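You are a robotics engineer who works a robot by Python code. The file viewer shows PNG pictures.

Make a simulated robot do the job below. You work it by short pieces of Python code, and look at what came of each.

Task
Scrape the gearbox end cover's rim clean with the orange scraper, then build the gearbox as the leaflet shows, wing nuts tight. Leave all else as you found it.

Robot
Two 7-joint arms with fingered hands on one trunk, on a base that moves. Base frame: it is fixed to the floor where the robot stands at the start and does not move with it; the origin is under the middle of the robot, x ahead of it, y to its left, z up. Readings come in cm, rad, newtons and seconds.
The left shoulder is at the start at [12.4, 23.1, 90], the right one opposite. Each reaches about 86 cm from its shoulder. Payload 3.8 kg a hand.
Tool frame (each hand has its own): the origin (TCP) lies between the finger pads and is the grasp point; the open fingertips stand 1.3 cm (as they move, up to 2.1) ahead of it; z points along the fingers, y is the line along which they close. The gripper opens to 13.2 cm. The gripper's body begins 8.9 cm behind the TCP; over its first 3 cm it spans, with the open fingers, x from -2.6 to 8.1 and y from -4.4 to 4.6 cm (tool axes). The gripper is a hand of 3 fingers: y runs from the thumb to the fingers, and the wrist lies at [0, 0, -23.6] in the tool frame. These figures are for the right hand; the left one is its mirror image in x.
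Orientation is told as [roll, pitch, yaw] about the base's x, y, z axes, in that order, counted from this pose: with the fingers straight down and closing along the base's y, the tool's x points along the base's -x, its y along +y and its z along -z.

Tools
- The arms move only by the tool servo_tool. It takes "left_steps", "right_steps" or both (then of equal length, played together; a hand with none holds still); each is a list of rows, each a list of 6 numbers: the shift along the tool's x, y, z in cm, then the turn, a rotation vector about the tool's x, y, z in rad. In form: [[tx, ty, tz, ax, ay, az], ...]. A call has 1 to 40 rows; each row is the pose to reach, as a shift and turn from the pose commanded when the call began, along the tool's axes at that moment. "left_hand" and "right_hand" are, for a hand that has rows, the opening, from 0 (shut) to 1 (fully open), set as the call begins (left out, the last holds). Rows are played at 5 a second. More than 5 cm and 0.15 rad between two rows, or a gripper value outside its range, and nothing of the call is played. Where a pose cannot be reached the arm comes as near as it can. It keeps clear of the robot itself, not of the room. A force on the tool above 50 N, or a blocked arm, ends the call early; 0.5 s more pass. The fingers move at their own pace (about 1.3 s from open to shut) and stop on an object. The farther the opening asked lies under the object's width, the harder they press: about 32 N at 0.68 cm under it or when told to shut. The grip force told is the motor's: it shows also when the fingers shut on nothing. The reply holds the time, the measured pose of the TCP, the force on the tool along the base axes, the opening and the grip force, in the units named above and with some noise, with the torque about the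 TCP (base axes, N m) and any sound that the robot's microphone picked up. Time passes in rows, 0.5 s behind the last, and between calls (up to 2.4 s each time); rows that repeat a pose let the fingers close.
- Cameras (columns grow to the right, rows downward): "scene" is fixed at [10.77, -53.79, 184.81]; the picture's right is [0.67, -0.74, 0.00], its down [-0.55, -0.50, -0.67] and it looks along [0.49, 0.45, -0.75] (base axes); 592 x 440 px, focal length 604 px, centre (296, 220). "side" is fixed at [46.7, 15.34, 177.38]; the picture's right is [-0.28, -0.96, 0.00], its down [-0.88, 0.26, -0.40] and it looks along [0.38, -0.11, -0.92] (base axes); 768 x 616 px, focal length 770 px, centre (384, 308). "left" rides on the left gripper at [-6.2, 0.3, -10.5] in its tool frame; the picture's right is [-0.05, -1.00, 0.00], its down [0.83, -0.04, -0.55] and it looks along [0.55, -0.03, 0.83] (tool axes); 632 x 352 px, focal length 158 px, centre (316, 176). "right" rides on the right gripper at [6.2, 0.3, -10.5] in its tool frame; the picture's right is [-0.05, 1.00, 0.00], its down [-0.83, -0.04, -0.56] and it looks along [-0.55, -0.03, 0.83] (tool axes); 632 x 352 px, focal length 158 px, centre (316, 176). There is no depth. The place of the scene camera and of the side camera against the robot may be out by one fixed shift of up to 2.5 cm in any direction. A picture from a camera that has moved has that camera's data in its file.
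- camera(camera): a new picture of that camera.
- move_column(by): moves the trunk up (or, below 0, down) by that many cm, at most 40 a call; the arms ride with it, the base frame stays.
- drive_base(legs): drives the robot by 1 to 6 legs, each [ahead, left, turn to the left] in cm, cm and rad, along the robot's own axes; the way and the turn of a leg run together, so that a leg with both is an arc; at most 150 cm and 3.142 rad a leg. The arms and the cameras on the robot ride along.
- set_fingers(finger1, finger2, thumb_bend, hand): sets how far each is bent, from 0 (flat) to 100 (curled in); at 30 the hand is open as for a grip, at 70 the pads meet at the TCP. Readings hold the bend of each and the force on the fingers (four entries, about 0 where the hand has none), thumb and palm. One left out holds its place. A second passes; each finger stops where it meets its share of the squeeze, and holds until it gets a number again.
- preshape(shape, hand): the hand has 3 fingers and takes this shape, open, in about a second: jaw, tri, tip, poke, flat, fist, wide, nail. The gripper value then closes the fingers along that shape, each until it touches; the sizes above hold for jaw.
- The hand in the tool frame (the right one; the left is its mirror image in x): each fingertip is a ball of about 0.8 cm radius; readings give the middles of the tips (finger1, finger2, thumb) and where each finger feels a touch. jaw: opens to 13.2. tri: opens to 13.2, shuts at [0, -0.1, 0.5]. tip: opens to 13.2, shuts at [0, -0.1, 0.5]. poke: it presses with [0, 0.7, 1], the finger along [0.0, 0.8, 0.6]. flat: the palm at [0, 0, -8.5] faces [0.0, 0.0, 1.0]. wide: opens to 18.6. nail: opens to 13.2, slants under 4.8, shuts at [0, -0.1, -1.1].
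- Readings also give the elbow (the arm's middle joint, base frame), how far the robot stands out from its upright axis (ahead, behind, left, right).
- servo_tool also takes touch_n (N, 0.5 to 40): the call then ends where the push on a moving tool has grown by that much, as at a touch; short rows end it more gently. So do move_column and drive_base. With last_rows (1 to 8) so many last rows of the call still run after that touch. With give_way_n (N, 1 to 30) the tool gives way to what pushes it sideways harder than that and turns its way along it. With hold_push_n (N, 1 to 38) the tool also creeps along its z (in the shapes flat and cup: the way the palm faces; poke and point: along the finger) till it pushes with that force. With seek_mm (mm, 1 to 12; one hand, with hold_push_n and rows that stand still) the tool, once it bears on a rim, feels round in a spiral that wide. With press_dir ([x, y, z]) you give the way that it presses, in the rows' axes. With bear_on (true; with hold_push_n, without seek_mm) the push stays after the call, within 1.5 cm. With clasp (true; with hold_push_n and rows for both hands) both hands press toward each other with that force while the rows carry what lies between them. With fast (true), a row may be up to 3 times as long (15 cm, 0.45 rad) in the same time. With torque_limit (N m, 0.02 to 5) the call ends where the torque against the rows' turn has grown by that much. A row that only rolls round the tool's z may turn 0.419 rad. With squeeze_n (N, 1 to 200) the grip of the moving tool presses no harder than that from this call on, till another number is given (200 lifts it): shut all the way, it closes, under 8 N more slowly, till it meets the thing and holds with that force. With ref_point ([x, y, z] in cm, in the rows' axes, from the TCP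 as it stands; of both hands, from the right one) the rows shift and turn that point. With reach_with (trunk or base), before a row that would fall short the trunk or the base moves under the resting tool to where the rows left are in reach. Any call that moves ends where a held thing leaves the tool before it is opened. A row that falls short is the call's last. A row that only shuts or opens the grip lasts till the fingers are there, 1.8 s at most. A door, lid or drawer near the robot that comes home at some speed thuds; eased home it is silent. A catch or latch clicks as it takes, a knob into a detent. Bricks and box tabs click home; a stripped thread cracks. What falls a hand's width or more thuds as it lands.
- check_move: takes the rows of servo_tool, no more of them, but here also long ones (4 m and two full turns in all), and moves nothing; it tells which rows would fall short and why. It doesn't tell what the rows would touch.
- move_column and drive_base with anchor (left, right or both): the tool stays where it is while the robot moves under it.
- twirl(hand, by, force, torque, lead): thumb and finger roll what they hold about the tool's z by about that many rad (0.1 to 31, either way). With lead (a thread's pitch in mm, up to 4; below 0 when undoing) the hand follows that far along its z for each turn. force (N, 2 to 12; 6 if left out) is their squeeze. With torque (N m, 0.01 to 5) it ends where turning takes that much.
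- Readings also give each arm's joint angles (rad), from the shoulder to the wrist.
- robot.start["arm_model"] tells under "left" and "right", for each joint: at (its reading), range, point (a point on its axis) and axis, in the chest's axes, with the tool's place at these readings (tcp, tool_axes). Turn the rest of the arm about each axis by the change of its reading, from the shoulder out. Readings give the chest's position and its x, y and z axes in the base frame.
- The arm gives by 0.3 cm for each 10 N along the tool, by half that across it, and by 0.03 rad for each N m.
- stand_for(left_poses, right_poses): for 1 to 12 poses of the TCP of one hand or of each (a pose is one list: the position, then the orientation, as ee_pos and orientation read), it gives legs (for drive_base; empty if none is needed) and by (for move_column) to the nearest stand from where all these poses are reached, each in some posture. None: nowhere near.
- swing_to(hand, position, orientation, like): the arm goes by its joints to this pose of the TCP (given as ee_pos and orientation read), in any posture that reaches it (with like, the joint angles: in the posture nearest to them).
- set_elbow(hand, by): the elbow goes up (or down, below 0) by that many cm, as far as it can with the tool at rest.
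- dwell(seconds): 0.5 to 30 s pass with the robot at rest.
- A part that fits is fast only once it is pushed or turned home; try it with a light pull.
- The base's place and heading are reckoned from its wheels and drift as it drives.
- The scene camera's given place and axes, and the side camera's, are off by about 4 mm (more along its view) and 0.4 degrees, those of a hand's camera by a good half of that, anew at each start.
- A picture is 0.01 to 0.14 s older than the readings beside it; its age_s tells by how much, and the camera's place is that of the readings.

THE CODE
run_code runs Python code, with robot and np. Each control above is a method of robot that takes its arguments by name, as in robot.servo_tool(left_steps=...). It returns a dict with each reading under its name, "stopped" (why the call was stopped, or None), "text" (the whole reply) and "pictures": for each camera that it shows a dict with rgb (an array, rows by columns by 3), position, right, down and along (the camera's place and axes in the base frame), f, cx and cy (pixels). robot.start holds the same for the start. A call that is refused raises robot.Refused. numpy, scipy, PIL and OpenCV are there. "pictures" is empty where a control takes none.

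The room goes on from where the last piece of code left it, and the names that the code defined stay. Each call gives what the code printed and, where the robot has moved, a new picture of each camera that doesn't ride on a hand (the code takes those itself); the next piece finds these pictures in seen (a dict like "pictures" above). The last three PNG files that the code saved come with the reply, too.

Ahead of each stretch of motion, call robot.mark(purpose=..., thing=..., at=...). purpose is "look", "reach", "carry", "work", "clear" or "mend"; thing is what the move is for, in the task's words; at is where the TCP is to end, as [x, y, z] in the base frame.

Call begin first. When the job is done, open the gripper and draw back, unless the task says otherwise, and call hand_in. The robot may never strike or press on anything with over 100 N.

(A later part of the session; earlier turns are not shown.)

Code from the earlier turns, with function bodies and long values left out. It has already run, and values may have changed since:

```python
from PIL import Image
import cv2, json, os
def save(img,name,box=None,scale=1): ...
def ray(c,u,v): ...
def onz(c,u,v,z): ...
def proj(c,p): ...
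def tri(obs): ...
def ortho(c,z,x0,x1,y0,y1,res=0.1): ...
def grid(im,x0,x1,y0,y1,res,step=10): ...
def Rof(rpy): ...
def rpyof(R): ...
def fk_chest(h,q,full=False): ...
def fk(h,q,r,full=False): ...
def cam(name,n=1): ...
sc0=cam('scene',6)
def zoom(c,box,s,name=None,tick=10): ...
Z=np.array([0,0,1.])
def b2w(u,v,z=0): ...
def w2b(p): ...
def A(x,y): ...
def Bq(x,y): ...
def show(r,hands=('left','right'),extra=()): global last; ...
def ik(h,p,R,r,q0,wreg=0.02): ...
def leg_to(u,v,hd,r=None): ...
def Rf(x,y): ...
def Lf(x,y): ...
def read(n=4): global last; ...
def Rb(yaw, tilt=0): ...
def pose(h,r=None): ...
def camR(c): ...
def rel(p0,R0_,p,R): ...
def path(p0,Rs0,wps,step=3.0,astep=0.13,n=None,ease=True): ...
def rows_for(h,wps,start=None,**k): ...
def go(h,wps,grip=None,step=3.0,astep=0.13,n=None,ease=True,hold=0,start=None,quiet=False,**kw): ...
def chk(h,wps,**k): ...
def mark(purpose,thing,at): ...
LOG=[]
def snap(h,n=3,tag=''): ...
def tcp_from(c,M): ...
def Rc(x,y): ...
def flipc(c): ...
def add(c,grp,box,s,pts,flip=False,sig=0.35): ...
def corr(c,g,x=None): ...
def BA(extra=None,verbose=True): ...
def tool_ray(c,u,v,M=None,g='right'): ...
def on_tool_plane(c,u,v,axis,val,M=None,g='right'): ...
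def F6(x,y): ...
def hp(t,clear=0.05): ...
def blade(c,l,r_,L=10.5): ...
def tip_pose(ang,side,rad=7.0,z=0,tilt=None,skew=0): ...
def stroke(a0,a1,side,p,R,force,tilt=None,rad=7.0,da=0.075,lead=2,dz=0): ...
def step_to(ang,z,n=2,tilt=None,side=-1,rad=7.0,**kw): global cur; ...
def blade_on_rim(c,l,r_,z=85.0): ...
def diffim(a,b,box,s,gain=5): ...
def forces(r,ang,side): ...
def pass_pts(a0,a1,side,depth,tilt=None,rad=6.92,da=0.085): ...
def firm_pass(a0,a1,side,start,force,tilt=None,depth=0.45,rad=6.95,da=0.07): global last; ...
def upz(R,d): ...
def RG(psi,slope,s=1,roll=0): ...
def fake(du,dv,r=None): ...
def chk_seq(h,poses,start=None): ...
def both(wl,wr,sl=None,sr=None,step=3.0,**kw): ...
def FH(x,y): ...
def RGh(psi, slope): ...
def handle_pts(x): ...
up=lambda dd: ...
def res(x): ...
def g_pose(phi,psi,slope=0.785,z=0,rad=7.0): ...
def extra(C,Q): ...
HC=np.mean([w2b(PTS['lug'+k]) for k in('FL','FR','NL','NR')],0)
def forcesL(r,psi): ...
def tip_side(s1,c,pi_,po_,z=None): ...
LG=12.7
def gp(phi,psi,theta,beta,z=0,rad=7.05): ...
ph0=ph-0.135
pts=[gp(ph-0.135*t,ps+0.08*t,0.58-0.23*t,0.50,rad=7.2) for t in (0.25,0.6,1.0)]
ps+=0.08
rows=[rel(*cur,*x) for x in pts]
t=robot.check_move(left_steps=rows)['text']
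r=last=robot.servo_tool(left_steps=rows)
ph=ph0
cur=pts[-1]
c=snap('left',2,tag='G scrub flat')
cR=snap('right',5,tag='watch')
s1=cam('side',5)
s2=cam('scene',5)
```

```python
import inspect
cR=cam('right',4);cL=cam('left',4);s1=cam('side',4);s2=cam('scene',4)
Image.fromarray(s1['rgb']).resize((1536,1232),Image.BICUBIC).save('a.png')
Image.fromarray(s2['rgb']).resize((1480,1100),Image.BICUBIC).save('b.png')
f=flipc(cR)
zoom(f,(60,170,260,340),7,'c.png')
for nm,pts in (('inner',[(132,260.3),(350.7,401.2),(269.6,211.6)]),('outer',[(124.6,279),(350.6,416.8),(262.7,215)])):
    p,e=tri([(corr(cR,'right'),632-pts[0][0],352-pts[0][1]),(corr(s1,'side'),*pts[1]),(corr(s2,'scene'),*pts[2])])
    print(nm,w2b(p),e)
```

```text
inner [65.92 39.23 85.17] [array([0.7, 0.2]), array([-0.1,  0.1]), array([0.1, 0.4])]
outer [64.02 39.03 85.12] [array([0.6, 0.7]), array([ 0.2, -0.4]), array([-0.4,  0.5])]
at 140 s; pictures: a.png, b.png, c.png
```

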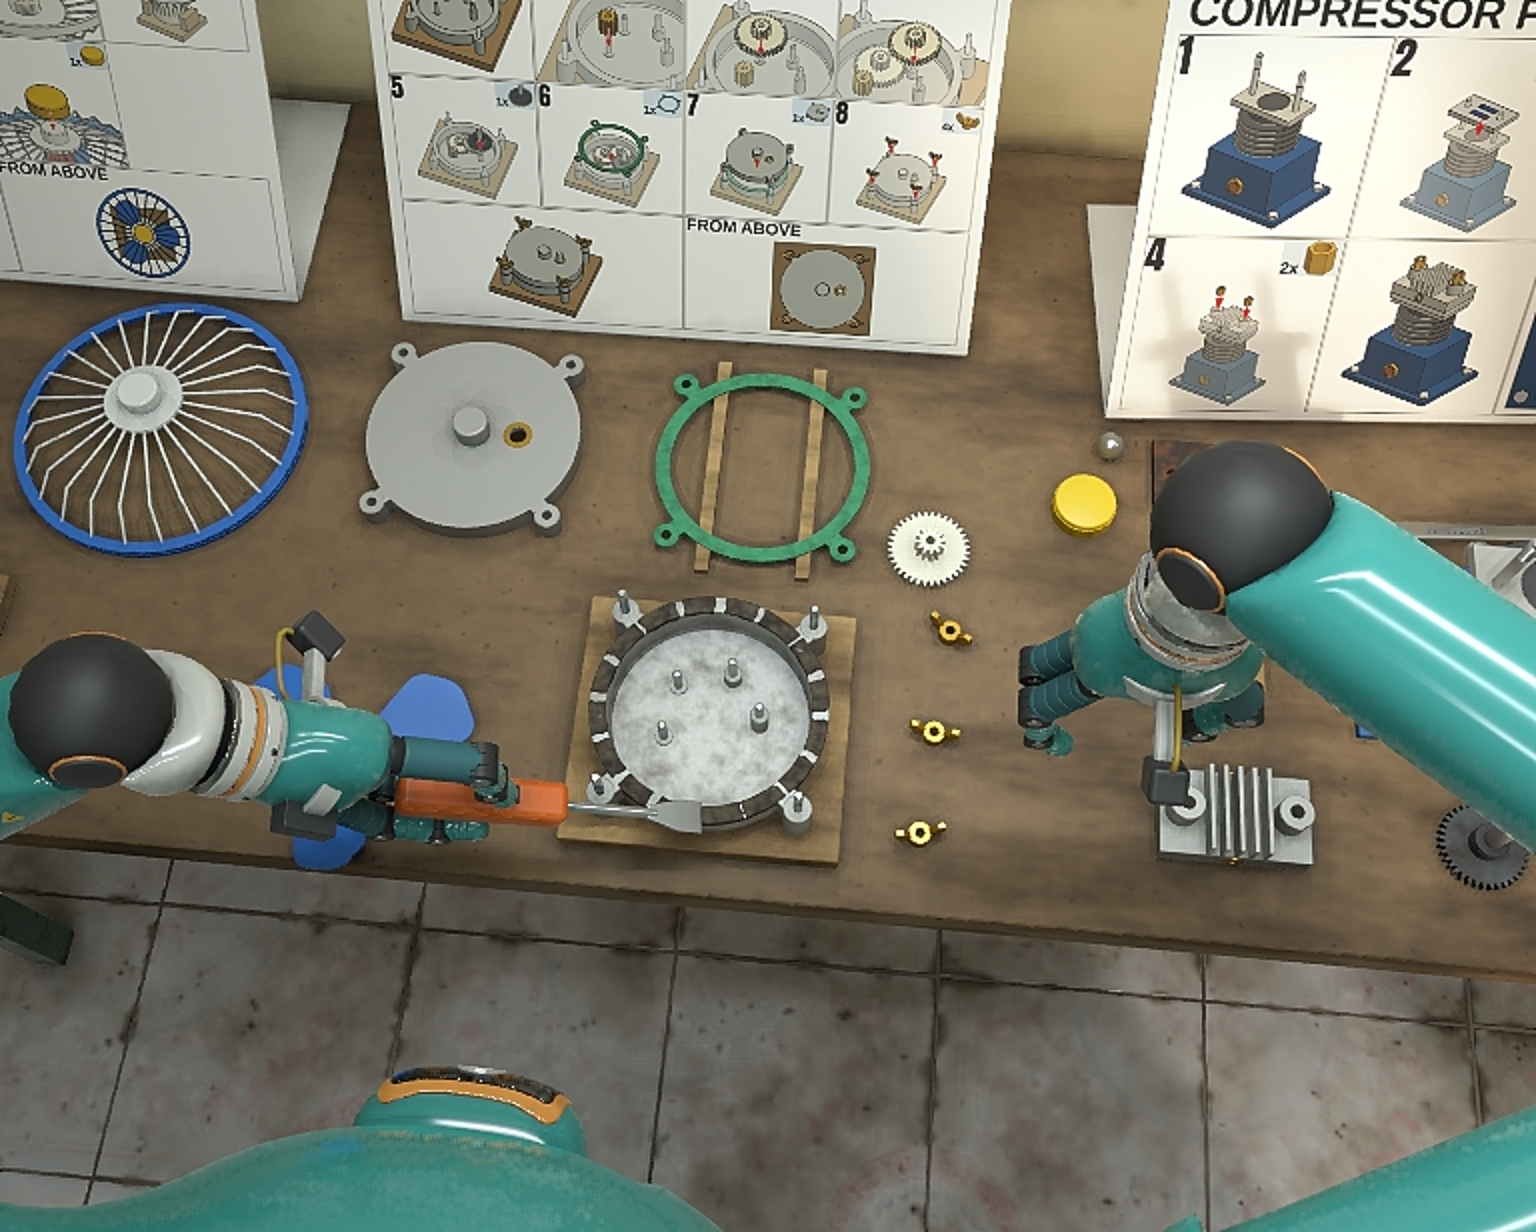

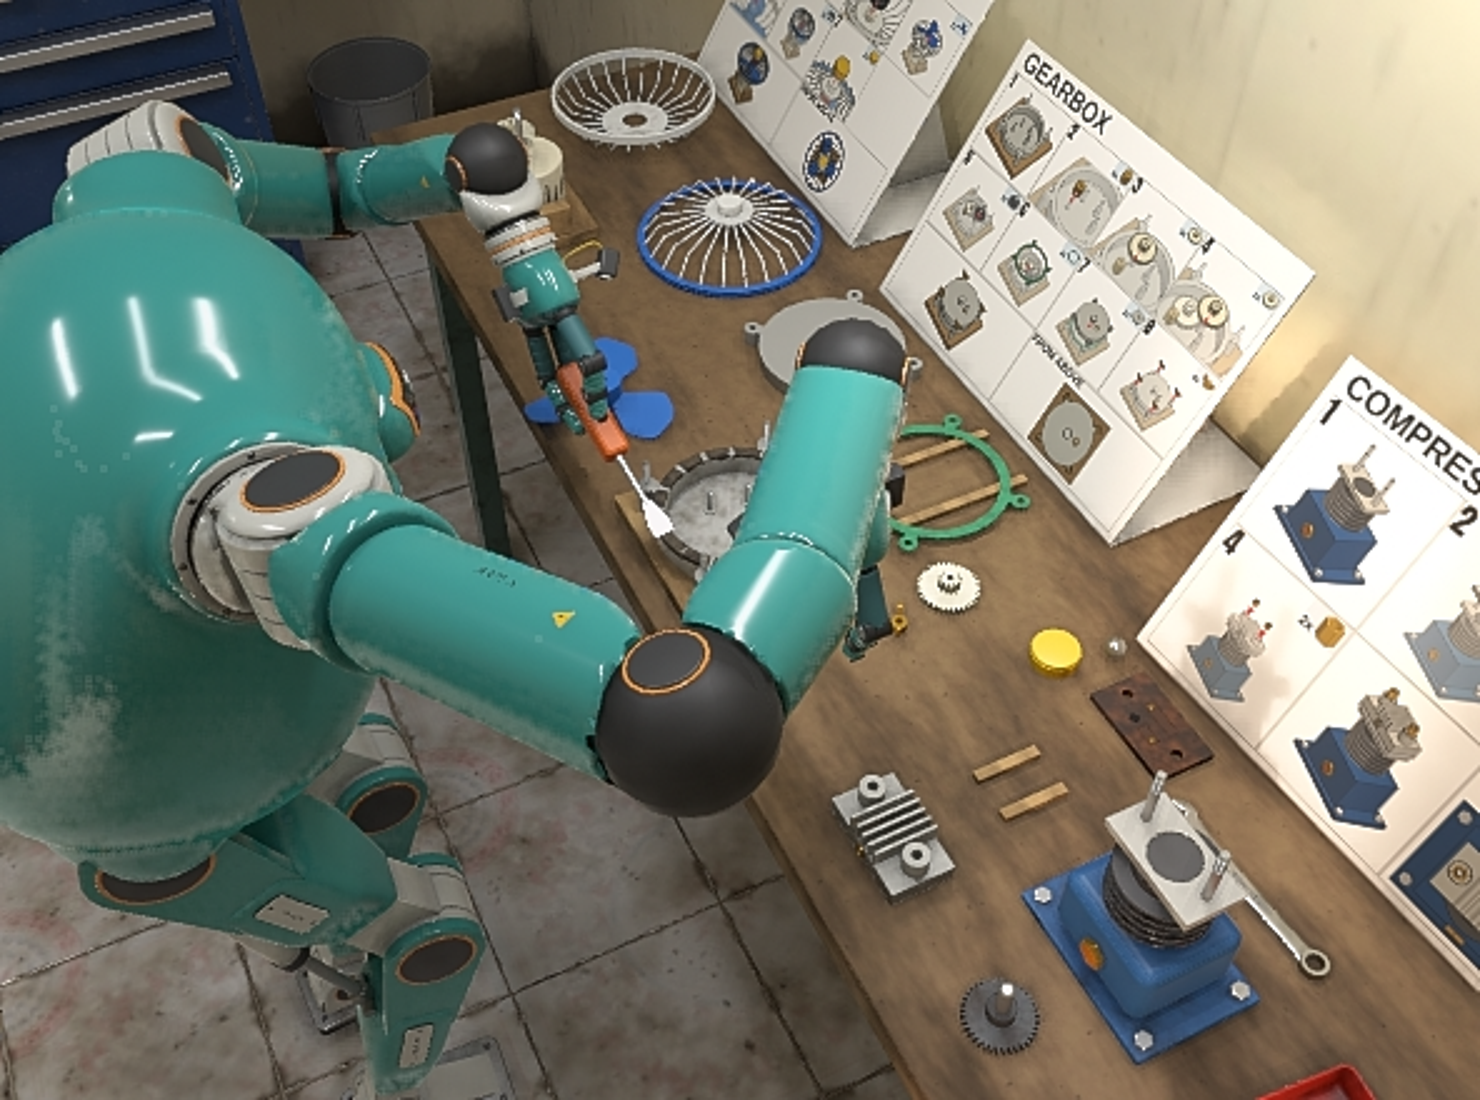

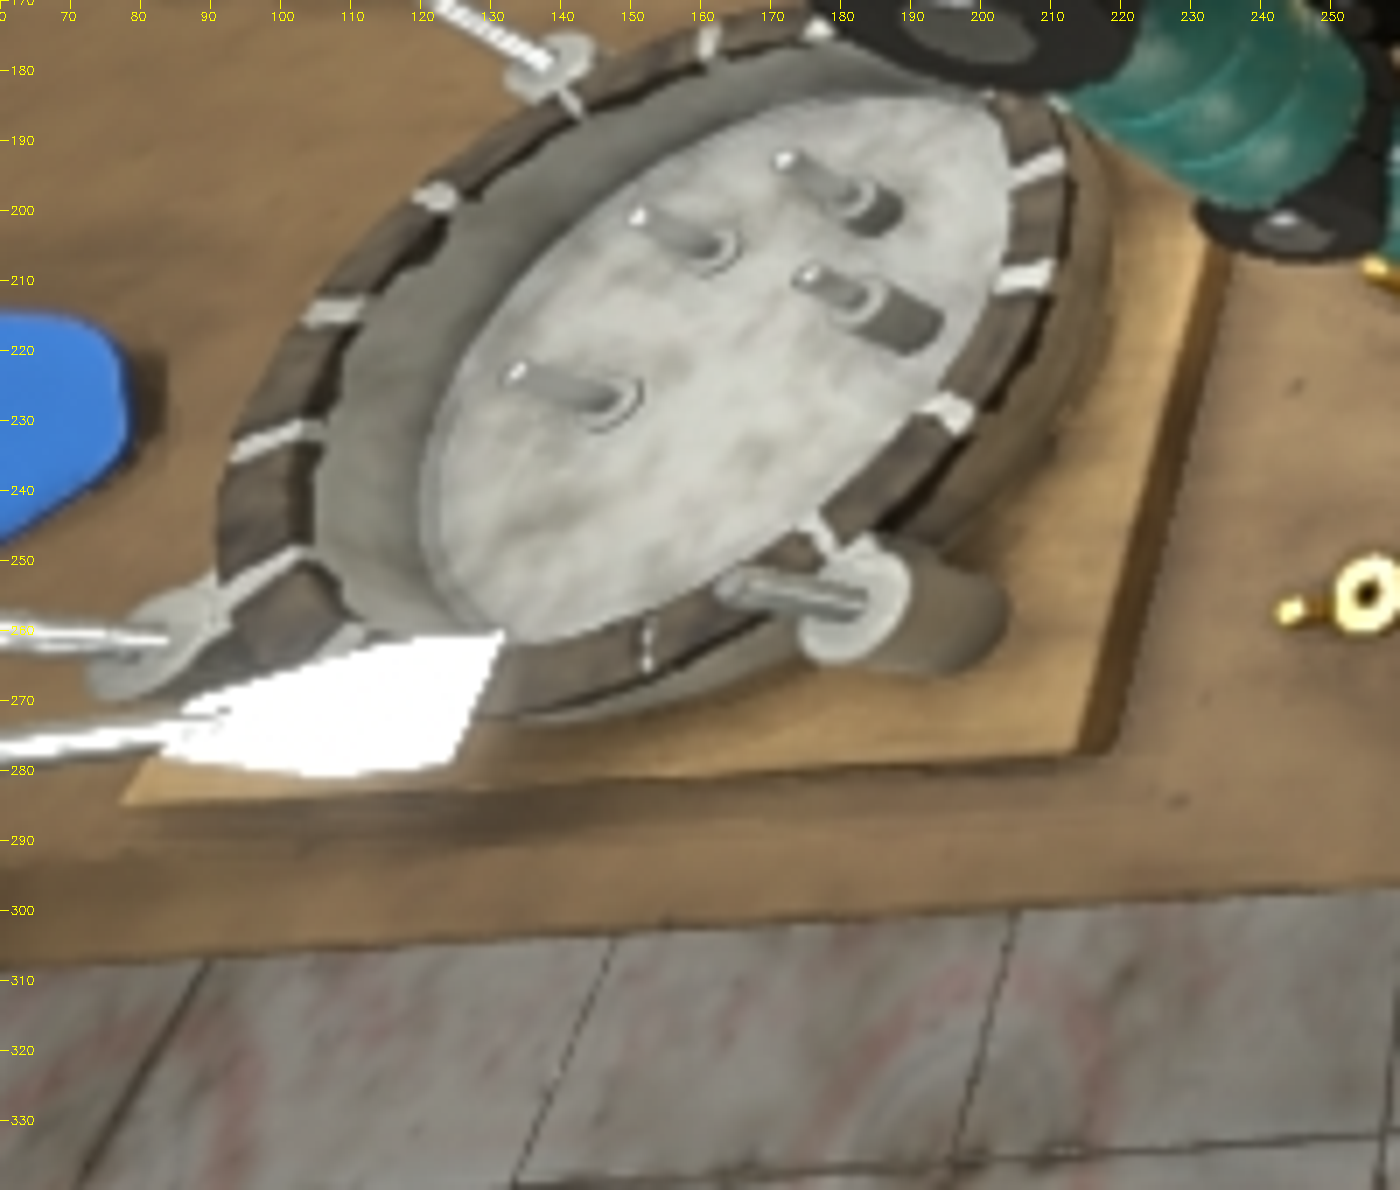

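```python
for i,c in enumerate(LOG):
    print(i,c['hand'],c['tag'],c['r']['time'],np.round(w2b(c['position']),1), 'dist',np.round(np.linalg.norm(w2b(c['position'])-HC),1))
print(HC)
cR=cam('right',12)
f=flipc(corr(cR,'right'))
box=(80,165,225,290);S=10
im=zoom(f,box,S)
def drawc(im,c,box,S,r,z,col,a0=0,a1=360):
    for a in np.radians(np.arange(a0,a1,3.0)):
        q=proj(c,b2w(HC[0]+r*np.cos(a),HC[1]+r*np.sin(a),z));cv2.circle(im,(int((q[0]-box[0])*S),int((q[1]-box[1])*S)),1,col,-1)
for r in (6.53,7.58):
    drawc(im,f,box,S,r,HC[2],(255,0,0))
    drawc(im,f,box,S,r,HC[2]+0.2,(0,255,255))
Image.fromarray(im).save('a.png')
```

```text
0 right over scraper 11.3 [ 67.5  14.8 100. ] dist 29.2
1 right at scraper 16.6 [66.5 15.1 92.1] dist 25.9
2 right pregrip 18.0 [70.  15.1 91.8] dist 25.3
3 right gripped scraper 19.1 [70. 15. 92.] dist 25.4
4 right over rim 22.8 [ 65.5  32.3 107.5] dist 24.6
5 right touch rim 26.5 [ 64.8  32.7 102.9] dist 20.5
6 right stroke1 29.0 [ 63.8  41.3 102.9] dist 19.9
7 right pre down 32.8 [70.9 15.2 94. ] dist 25.7
8 right regrip 36.5 [64.6 13.8 89. ] dist 27.0
9 right regripped 38.0 [64.5 13.8 88.9] dist 26.9
10 right over rim 2 41.8 [ 64.9  34.9 108.7] dist 25.2
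11 right touch rim 2 43.7 [ 65.2  34.9 106.6] dist 23.2
12 right stroke 47.3 [ 64.7  43.4 106.7] dist 23.4
13 right probe 47.9 [ 64.7  43.4 106.5] dist 23.1
14 right probe 48.8 [ 64.8  43.8 106.6] dist 23.3
15 right stroke3 51.2 [ 67.4  47.8 105.7] dist 22.9
16 right stroke4 53.7 [ 75.1  47.9 104.4] dist 21.4
17 right grip check 53.7 [ 75.1  47.9 104.4] dist 21.4
18 right pre down 2 57.5 [67.1 14.2 90.9] dist 26.3
19 right low view 57.5 [67.1 14.2 90.9] dist 26.3
20 right regrip2 60.3 [65.  14.  89.4] dist 26.7
21 right regripped2 62.0 [65.1 13.8 89.4] dist 26.9
22 right over rim 3 65.7 [ 60.6  38.6 106.3] dist 24.3
23 right pass A1 68.9 [ 66.1  30.5 104.2] dist 22.1
24 right pass A2 71.6 [ 75.9  30.4 104.2] dist 21.5
25 right pass A3 79.2 [ 76.4  31.7 104.5] dist 21.3
26 right over rim 4 82.4 [ 68.9  46.6 107.3] dist 23.7
27 right firm 86.5 [ 74.7  47.4 104.6] dist 21.4
28 right pre down 3 90.3 [66.9 14.3 91.6] dist 26.4
29 right at shank 94.5 [73.3 15.9 92.1] dist 24.5
30 right shank held 97.7 [73.1 15.8 93.7] dist 25.1
31 right handover pre 99.1 [ 73.4  16.7 101.4] dist 28.0
32 left handover pre 99.1 [ 81.4  64.  131. ] dist 53.0
33 right at side 102.0 [75.5 18.7 94. ] dist 22.7
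34 right side held 104.5 [75.3 18.9 95.4] dist 23.2
35 right handover pre 108.2 [ 71.7  35.3 108.5] dist 23.9
36 left handover pre 108.2 [ 70.9  63.  102.6] dist 29.6
37 right handover in 109.8 [ 71.7  35.2 108.5] dist 23.9
38 left handover in 109.8 [71.1 55.5 98.2] dist 20.9
39 right handover closed 111.5 [ 71.7  35.3 108.5] dist 23.9
40 left G held 113.0 [71.1 55.3 97.9] dist 20.6
41 left G over rim 117.0 [ 79.5  54.6 102.6] dist 24.4
42 right watch 117.0 [ 62.5  16.4 107.6] dist 33.7
43 left G press 118.3 [ 79.7  55.9 100. ] dist 23.6
44 left G seat 120.0 [ 77.1  55.8 101.3] dist 23.7
45 left G stroke 123.0 [ 64.1  53.6 101.2] dist 23.1
46 right watch 123.0 [ 62.5  16.4 107.6] dist 33.7
47 left G seat2 125.1 [ 72.9  55.1 101.8] dist 23.1
48 left G scrub 132.7 [ 70.5  55.9 101.6] dist 23.5
49 right watch 134.6 [ 62.4  16.4 107.6] dist 33.7
50 left G scrub flat 139.9 [69.  59.2 97.7] dist 23.8
51 right watch 139.9 [ 62.5  16.4 107.6] dist 33.7
[72.28 39.33 84.98]
at 140 s; pictures: a.png
```

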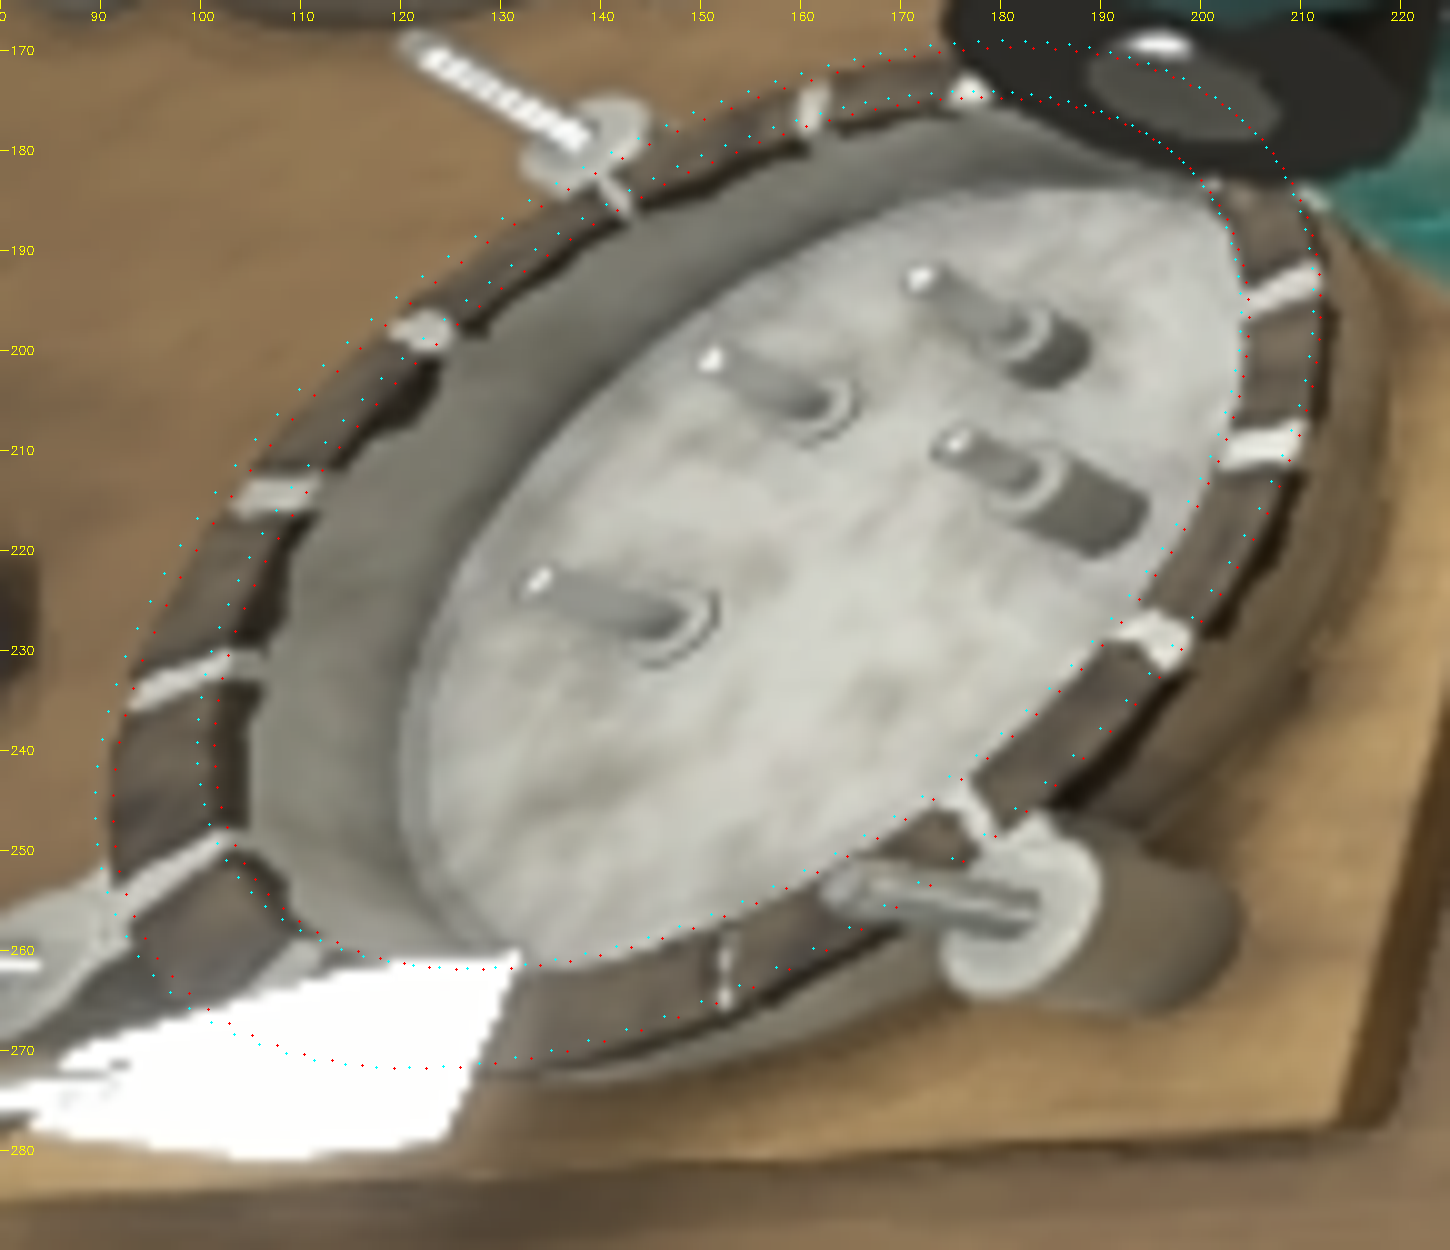

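```python
print(robot.start['pictures'].keys())
P=robot.start['pictures']
Image.fromarray(sc0['rgb']).resize((1480,1100),Image.BICUBIC).save('a.png')
ims=[]
for k in ('left','right'):
    if k in P: ims.append(np.array(Image.fromarray(P[k]['rgb']).resize((1264,704),Image.BICUBIC)))
if ims: Image.fromarray(np.vstack(ims)).save('b.png')
Image.fromarray(np.vstack([np.array(Image.fromarray(flipc(cR)['rgb']).resize((1264,704),Image.BICUBIC)),np.array(Image.fromarray(cL['rgb']).resize((1264,704),Image.BICUBIC))])).save('c.png')
```

```text
dict_keys(['scene', 'right', 'left', 'side'])
at 140 s; pictures: a.png, b.png, c.png
```

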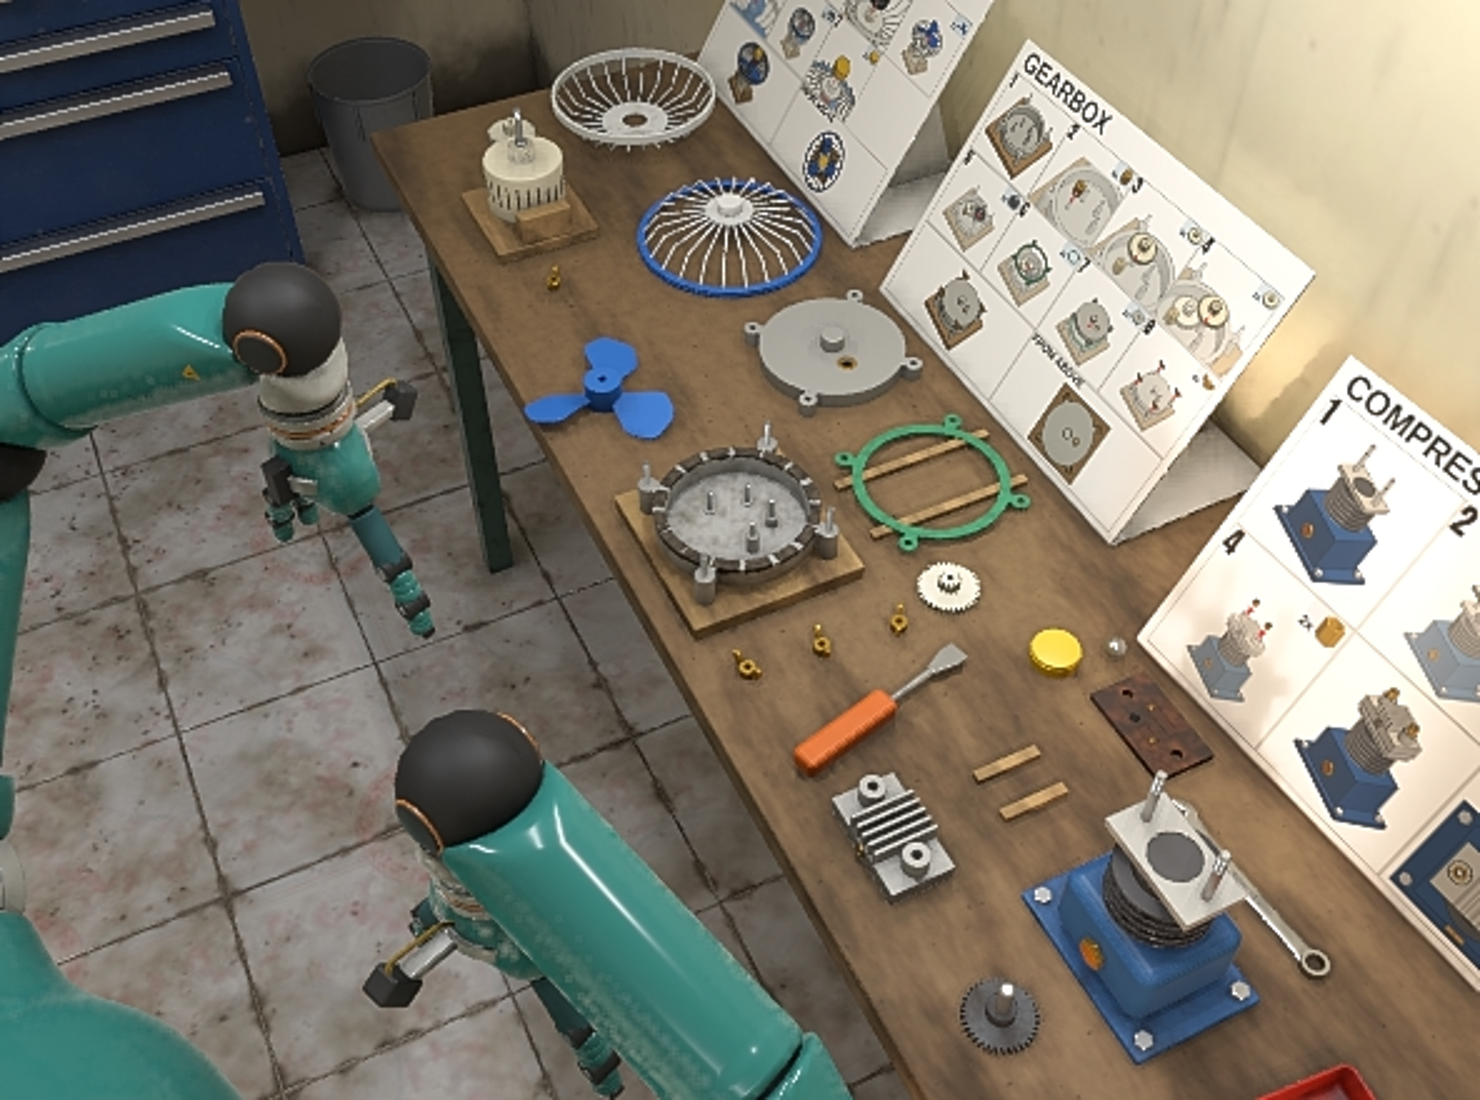

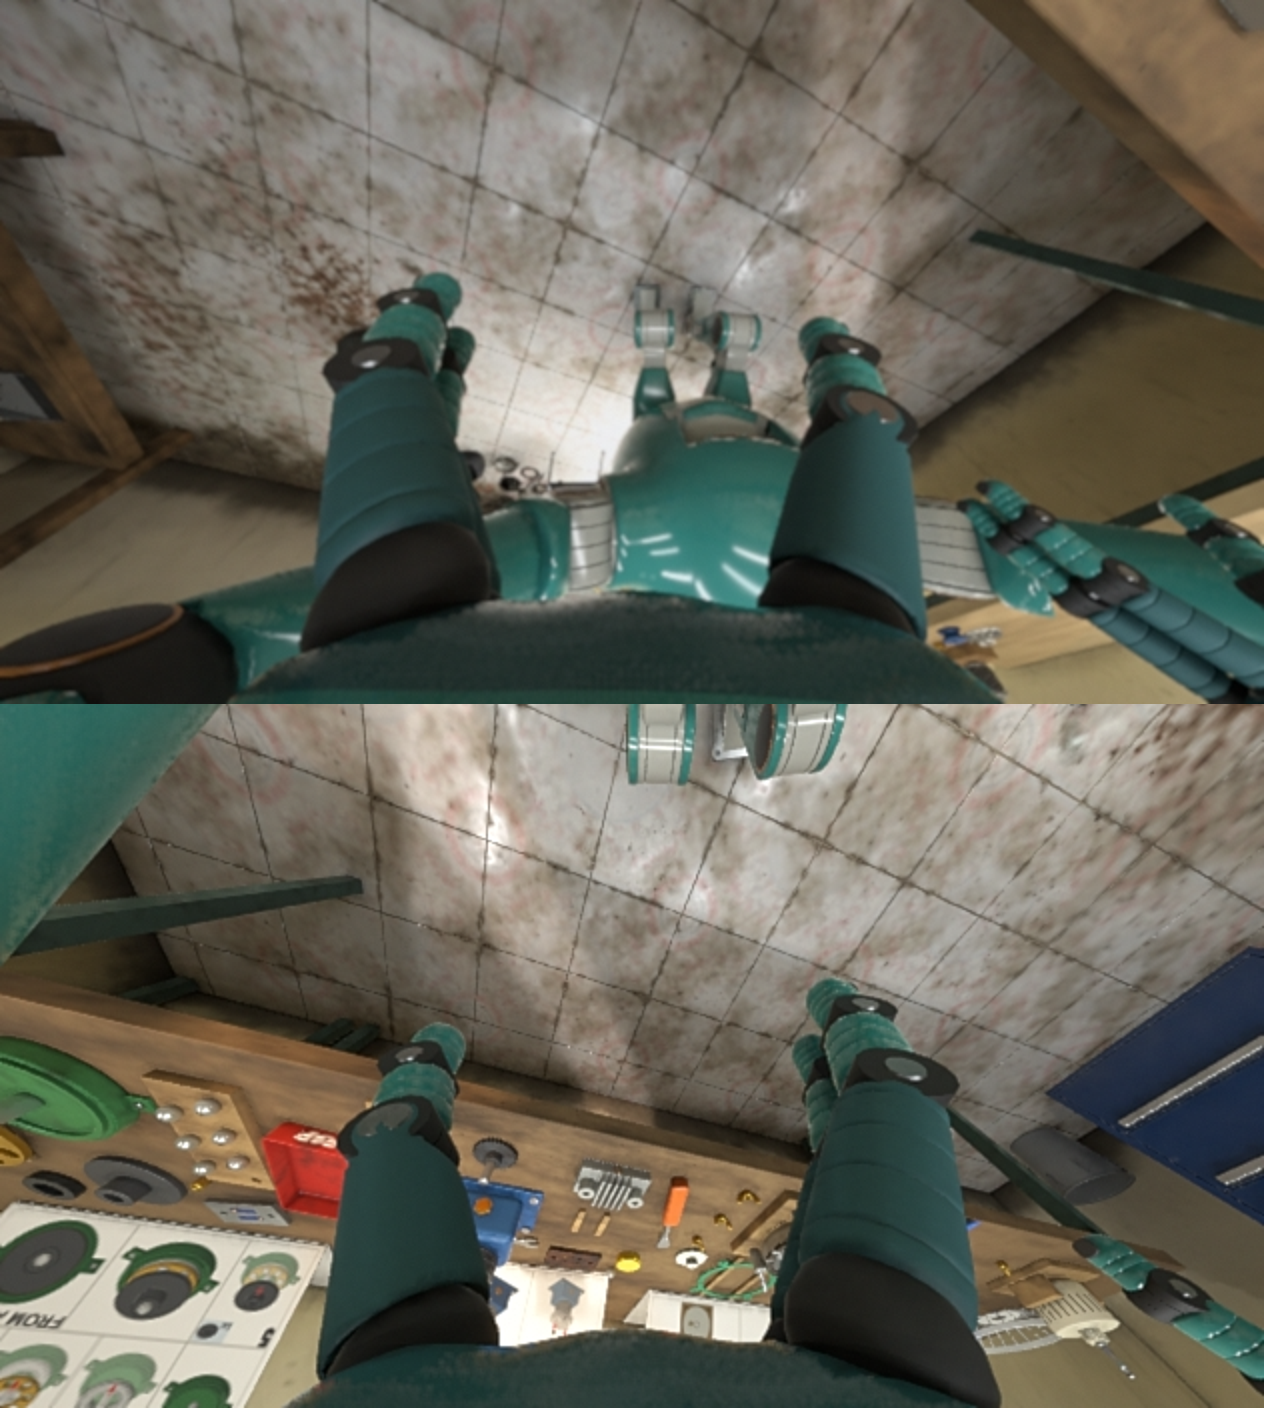

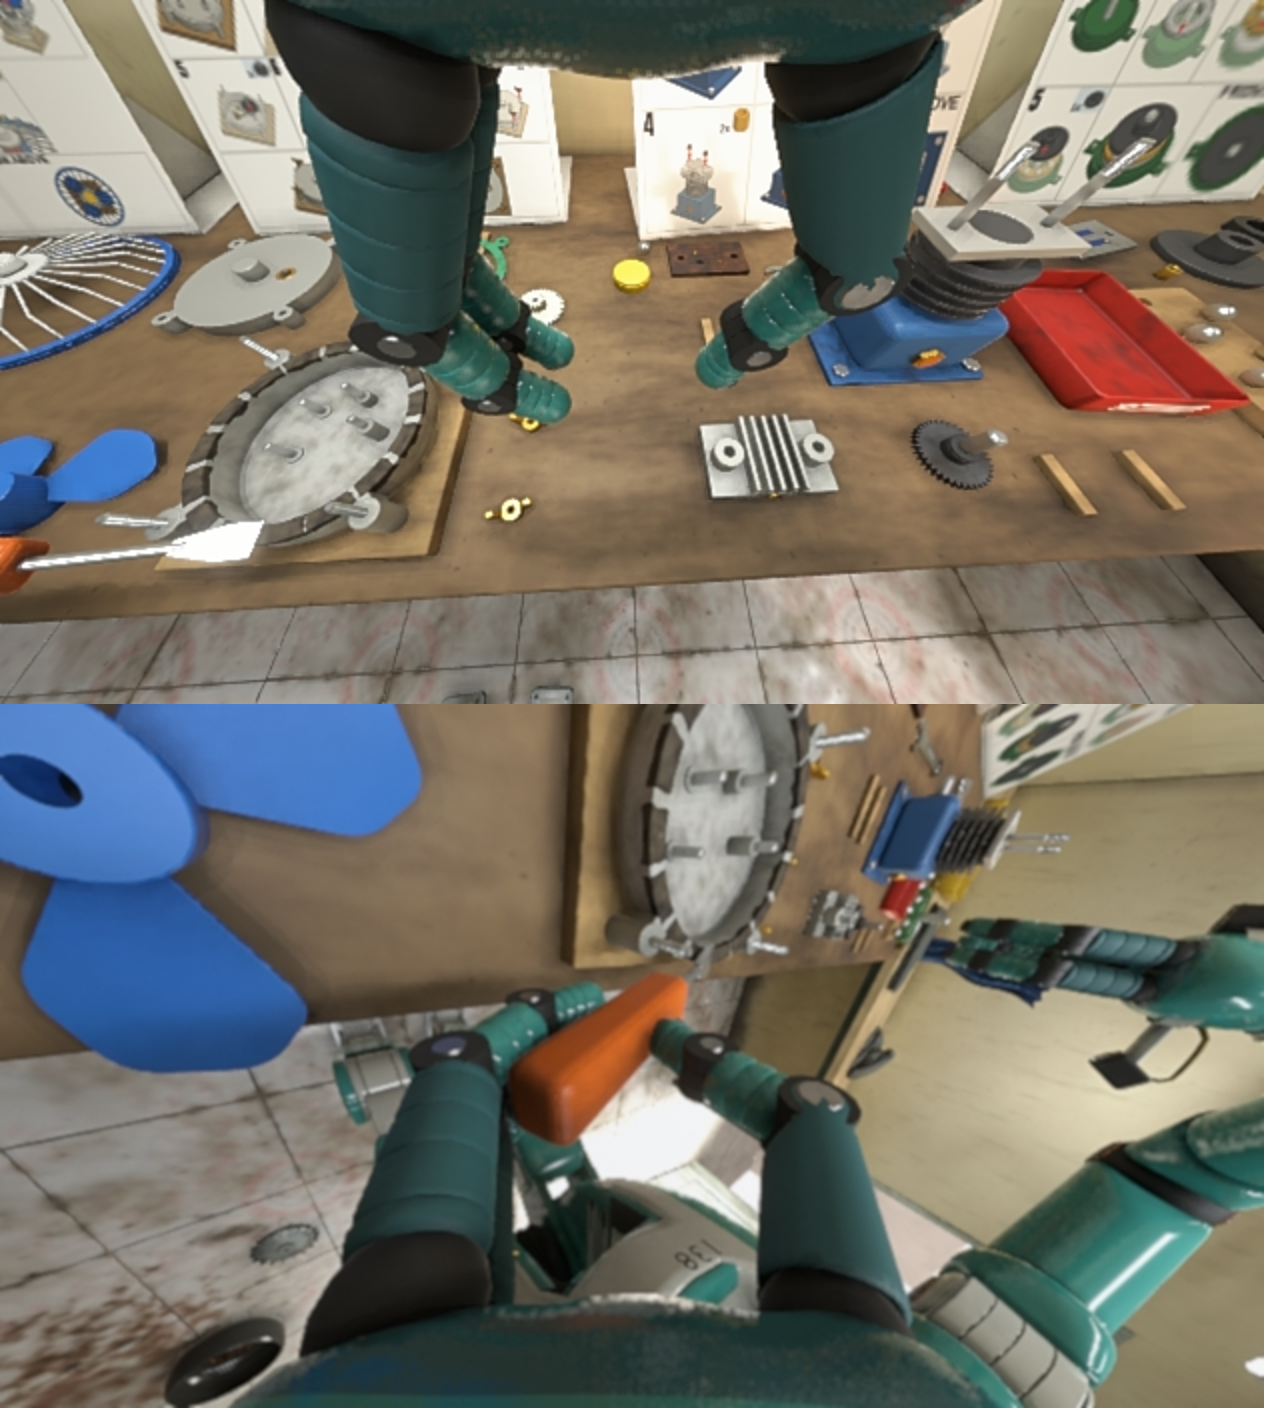

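```python
print(LG)
wp=[gp(ph,ps,np.radians(t),b,z,7.1) for t,b,z in ((35,0.42,0.3),(48,0.42,0.4),(60,0.42,0.3))]
print([w2b(w[0]) for w in wp])
chk('left',wp)
```

```text
12.7
[array([63.88, 49.87, 93.1 ]), array([64.16, 47.86, 95.34]), array([64.46, 45.63, 96.76])]
every row is in reach
left fingertips at the last pose, as now bent (base frame): [[78.2, 21.0, 95.5], [75.9, 21.6, 95.5], [76.3, 18.2, 96.4]]
at 140 s; pictures: scene, side
```

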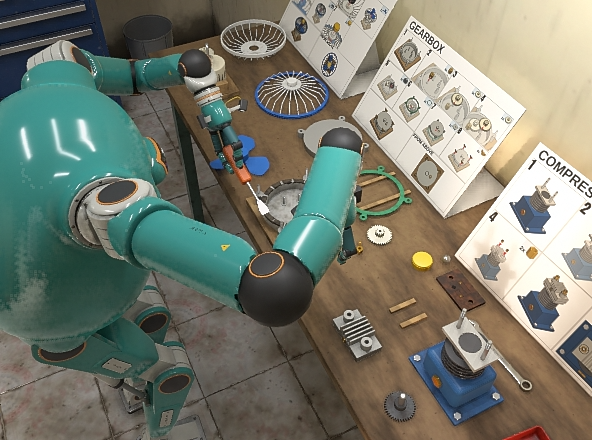

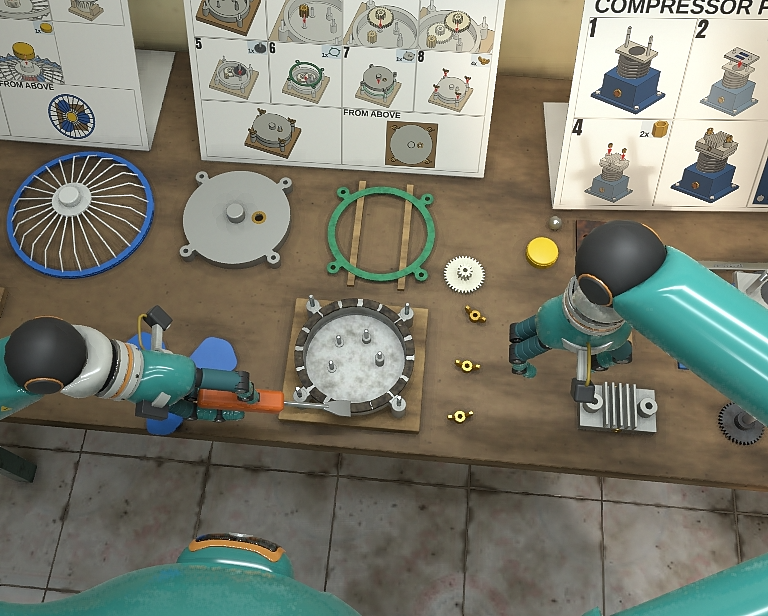

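```python
ph=np.radians(186);ps=np.radians(-80)
wp=[gp(ph,ps,np.radians(t),b,z,7.1) for t,b,z in ((35,0.42,0.3),(48,0.40,0.4),(60,0.38,0.3))]
mark('work','gearbox rim',wp[-1][0])
r=go('left',wp,start=cur);cur=wp[-1];forcesL(r,ps)
c=snap('left',3,'steep');cR=cam('right',4);s1=cam('side',4);s2=cam('scene',4)
a=zoom(flipc(cR),(70,190,210,300),7);b=zoom(s1,(290,350,400,430),9)
Image.fromarray(a).save('a.png');Image.fromarray(b).save('b.png');zoom(s2,(235,170,305,235),12,'c.png')
```

```text
t 141.7 stopped: None
left pos [76.2  18.42 96.87] rpy [-0.138 -0.005 -0.192] F [0.5, 0.3, -0.7] T [-0.04, -0.02, -0.01] open 1.95 grip 31.6 q [ 1.72  0.61 -0.91  2.06 -1.58  1.78  0.39]
  | left_bend: [63.0, 63.0, 64.0]
  | left_finger forces: [14.9, 15.4, 0.0, 0.0, 30.2, 0.0]
  | left_fingertips: [[-1.17, 2.08, 0.66], [1.21, 2.02, 0.55], [0.03, -1.29, 0.1]]
  | left joints allow a turn about the tool's z of: [3.316, -2.618]
  bench [64.46 44.61 96.87] rows 7
t 141.7 Fn 0.2 Ffwd -0.4 Fleft 0.4 Tpitch -0.035 None [[-1.17, 2.08, 0.66], [1.21, 2.02, 0.55], [0.03, -1.29, 0.1]] [14.9, 15.4, 0.0, 0.0, 30.2, 0.0] [[-1.16, 1.49, 0.46], [1.16, 1.52, 0.52], [0.05, -0.83, 0.33]] [] [ 1.72  0.61 -0.91  2.06 -1.58  1.78  0.39]
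at 142 s; pictures: scene, side, a.png, b.png, c.png
```

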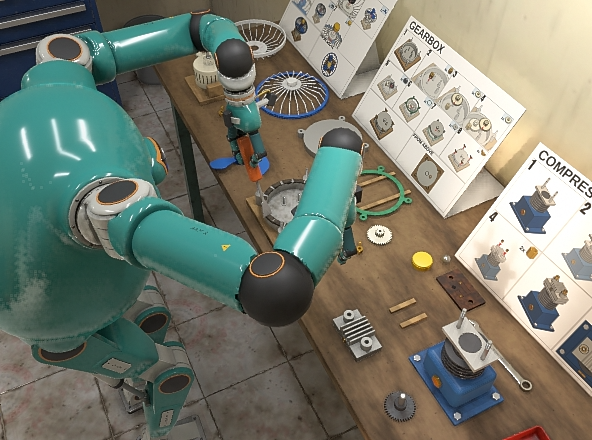

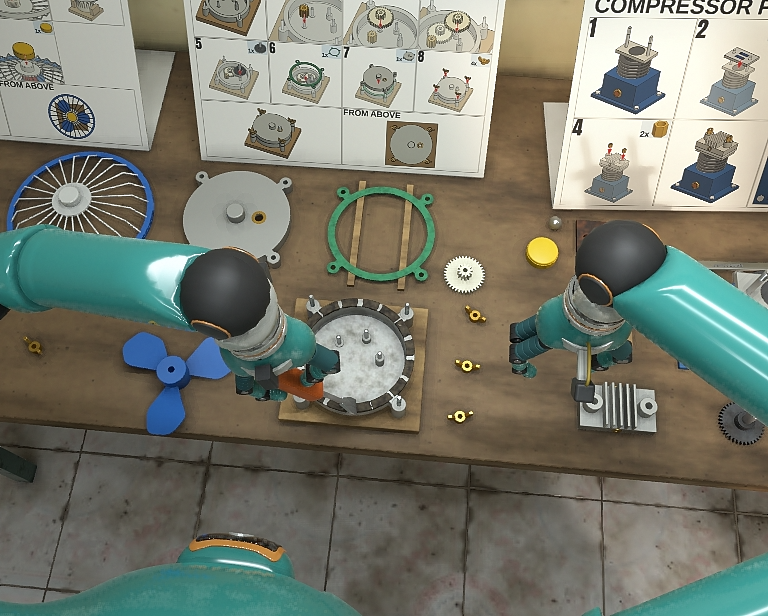

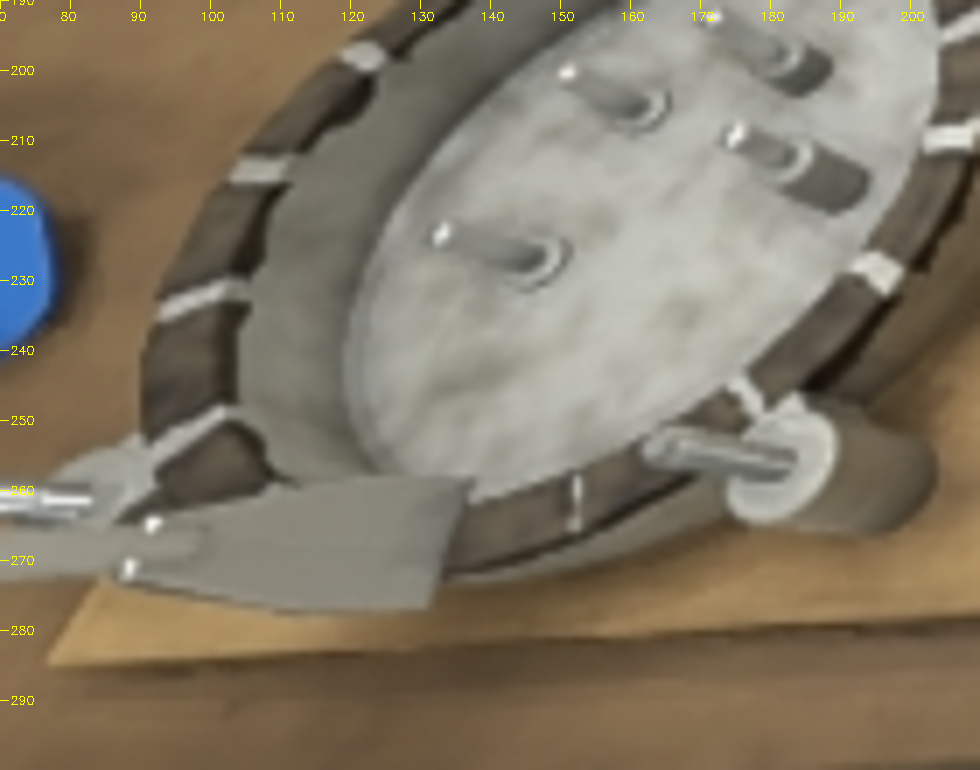

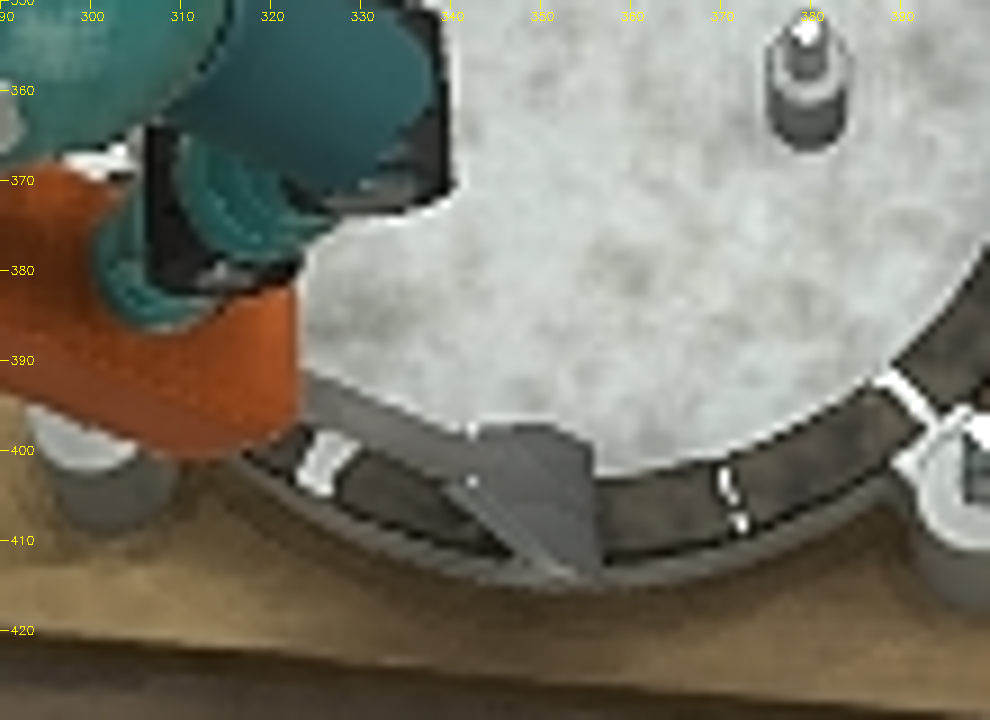

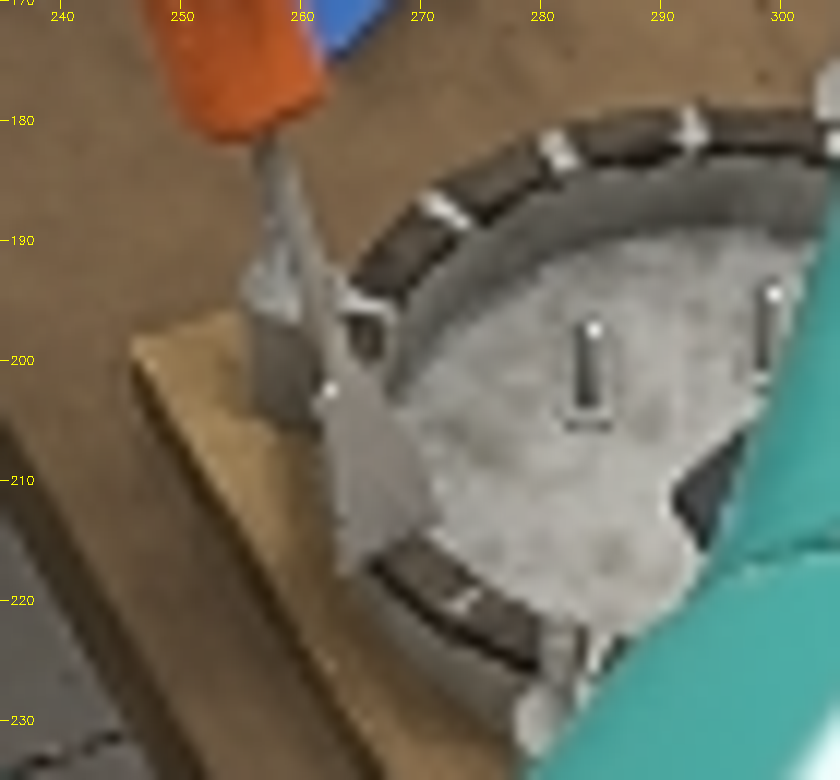

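```python
def scrub(phis,psi_f,theta,beta,N,rad=7.1,z=0.0,pre=3,post=0,start=None,**kw):
    global cur
    p0,R0=start or cur
    poses=[gp(np.radians(a),psi_f(a),theta,beta,z,rad) for a in phis]
    dz=p0[2]-poses[0][0][2] if z is None else 0
    rows=[rel(p0,R0,*x) for x in poses]
    rows=[rows[0]]*pre+rows+[rows[-1]]*post
    mark('work','gearbox rim',poses[-1][0])
    r=robot.servo_tool(left_steps=rows,hold_push_n=N,press_dir=[float(x) for x in R0.T@(-Z)],**kw)
    show(r,('left',));forcesL(r,psi_f(phis[-1]));print('bench',w2b(r['left_ee_pos']),'plan',w2b(poses[-1][0]))
    cur=(np.array([poses[-1][0][0],poses[-1][0][1],r['left_ee_pos'][2]]),poses[-1][1])
    return r
def look():
    global c,cR,s1,s2
    c=snap('left',3,'scrub');cR=cam('right',4);s1=cam('side',4);s2=cam('scene',4)
    zoom(flipc(cR),(70,190,210,300),7,'a.png');zoom(s1,(290,350,420,430),8,'b.png');zoom(s2,(235,170,305,235),12,'c.png')
phis=[186,191,197,202]+[197,188,180, 186,196,202]*4+[197,188,178,172]
r=scrub(phis,lambda a:ps,np.radians(60),0.38,11,z=0.3,pre=4)
look()
```

```text
t 149.3 stopped: None
left pos [76.62 19.93 96.37] rpy [-0.162 -0.005 -0.195] F [-1.5, -0.5, 7.1] T [-0.53, 0.11, 0.0] open 1.94 grip 32.1 q [ 1.68  0.67 -0.9   2.12 -1.59  1.76  0.37]
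  | left joints allow a turn about the tool's z of: [3.316, -2.618]
t 149.3 Fn 8.0 Ffwd 0.8 Fleft -1.4 Tpitch -0.541 None [[-1.18, 2.08, 0.77], [1.23, 2.14, 0.69], [-0.06, -1.15, 0.03]] [19.8, 18.5, 0.0, 0.0, 41.5, 0.0] [[-1.07, 1.62, 0.48], [1.18, 1.53, 0.5], [0.01, -0.67, 0.15]] [] [ 1.68  0.67 -0.9   2.12 -1.59  1.76  0.37]
bench [64.31 46.17 96.37] plan [64.28 46.36 96.76]
at 149 s; pictures: scene, side, a.png, b.png, c.png
```

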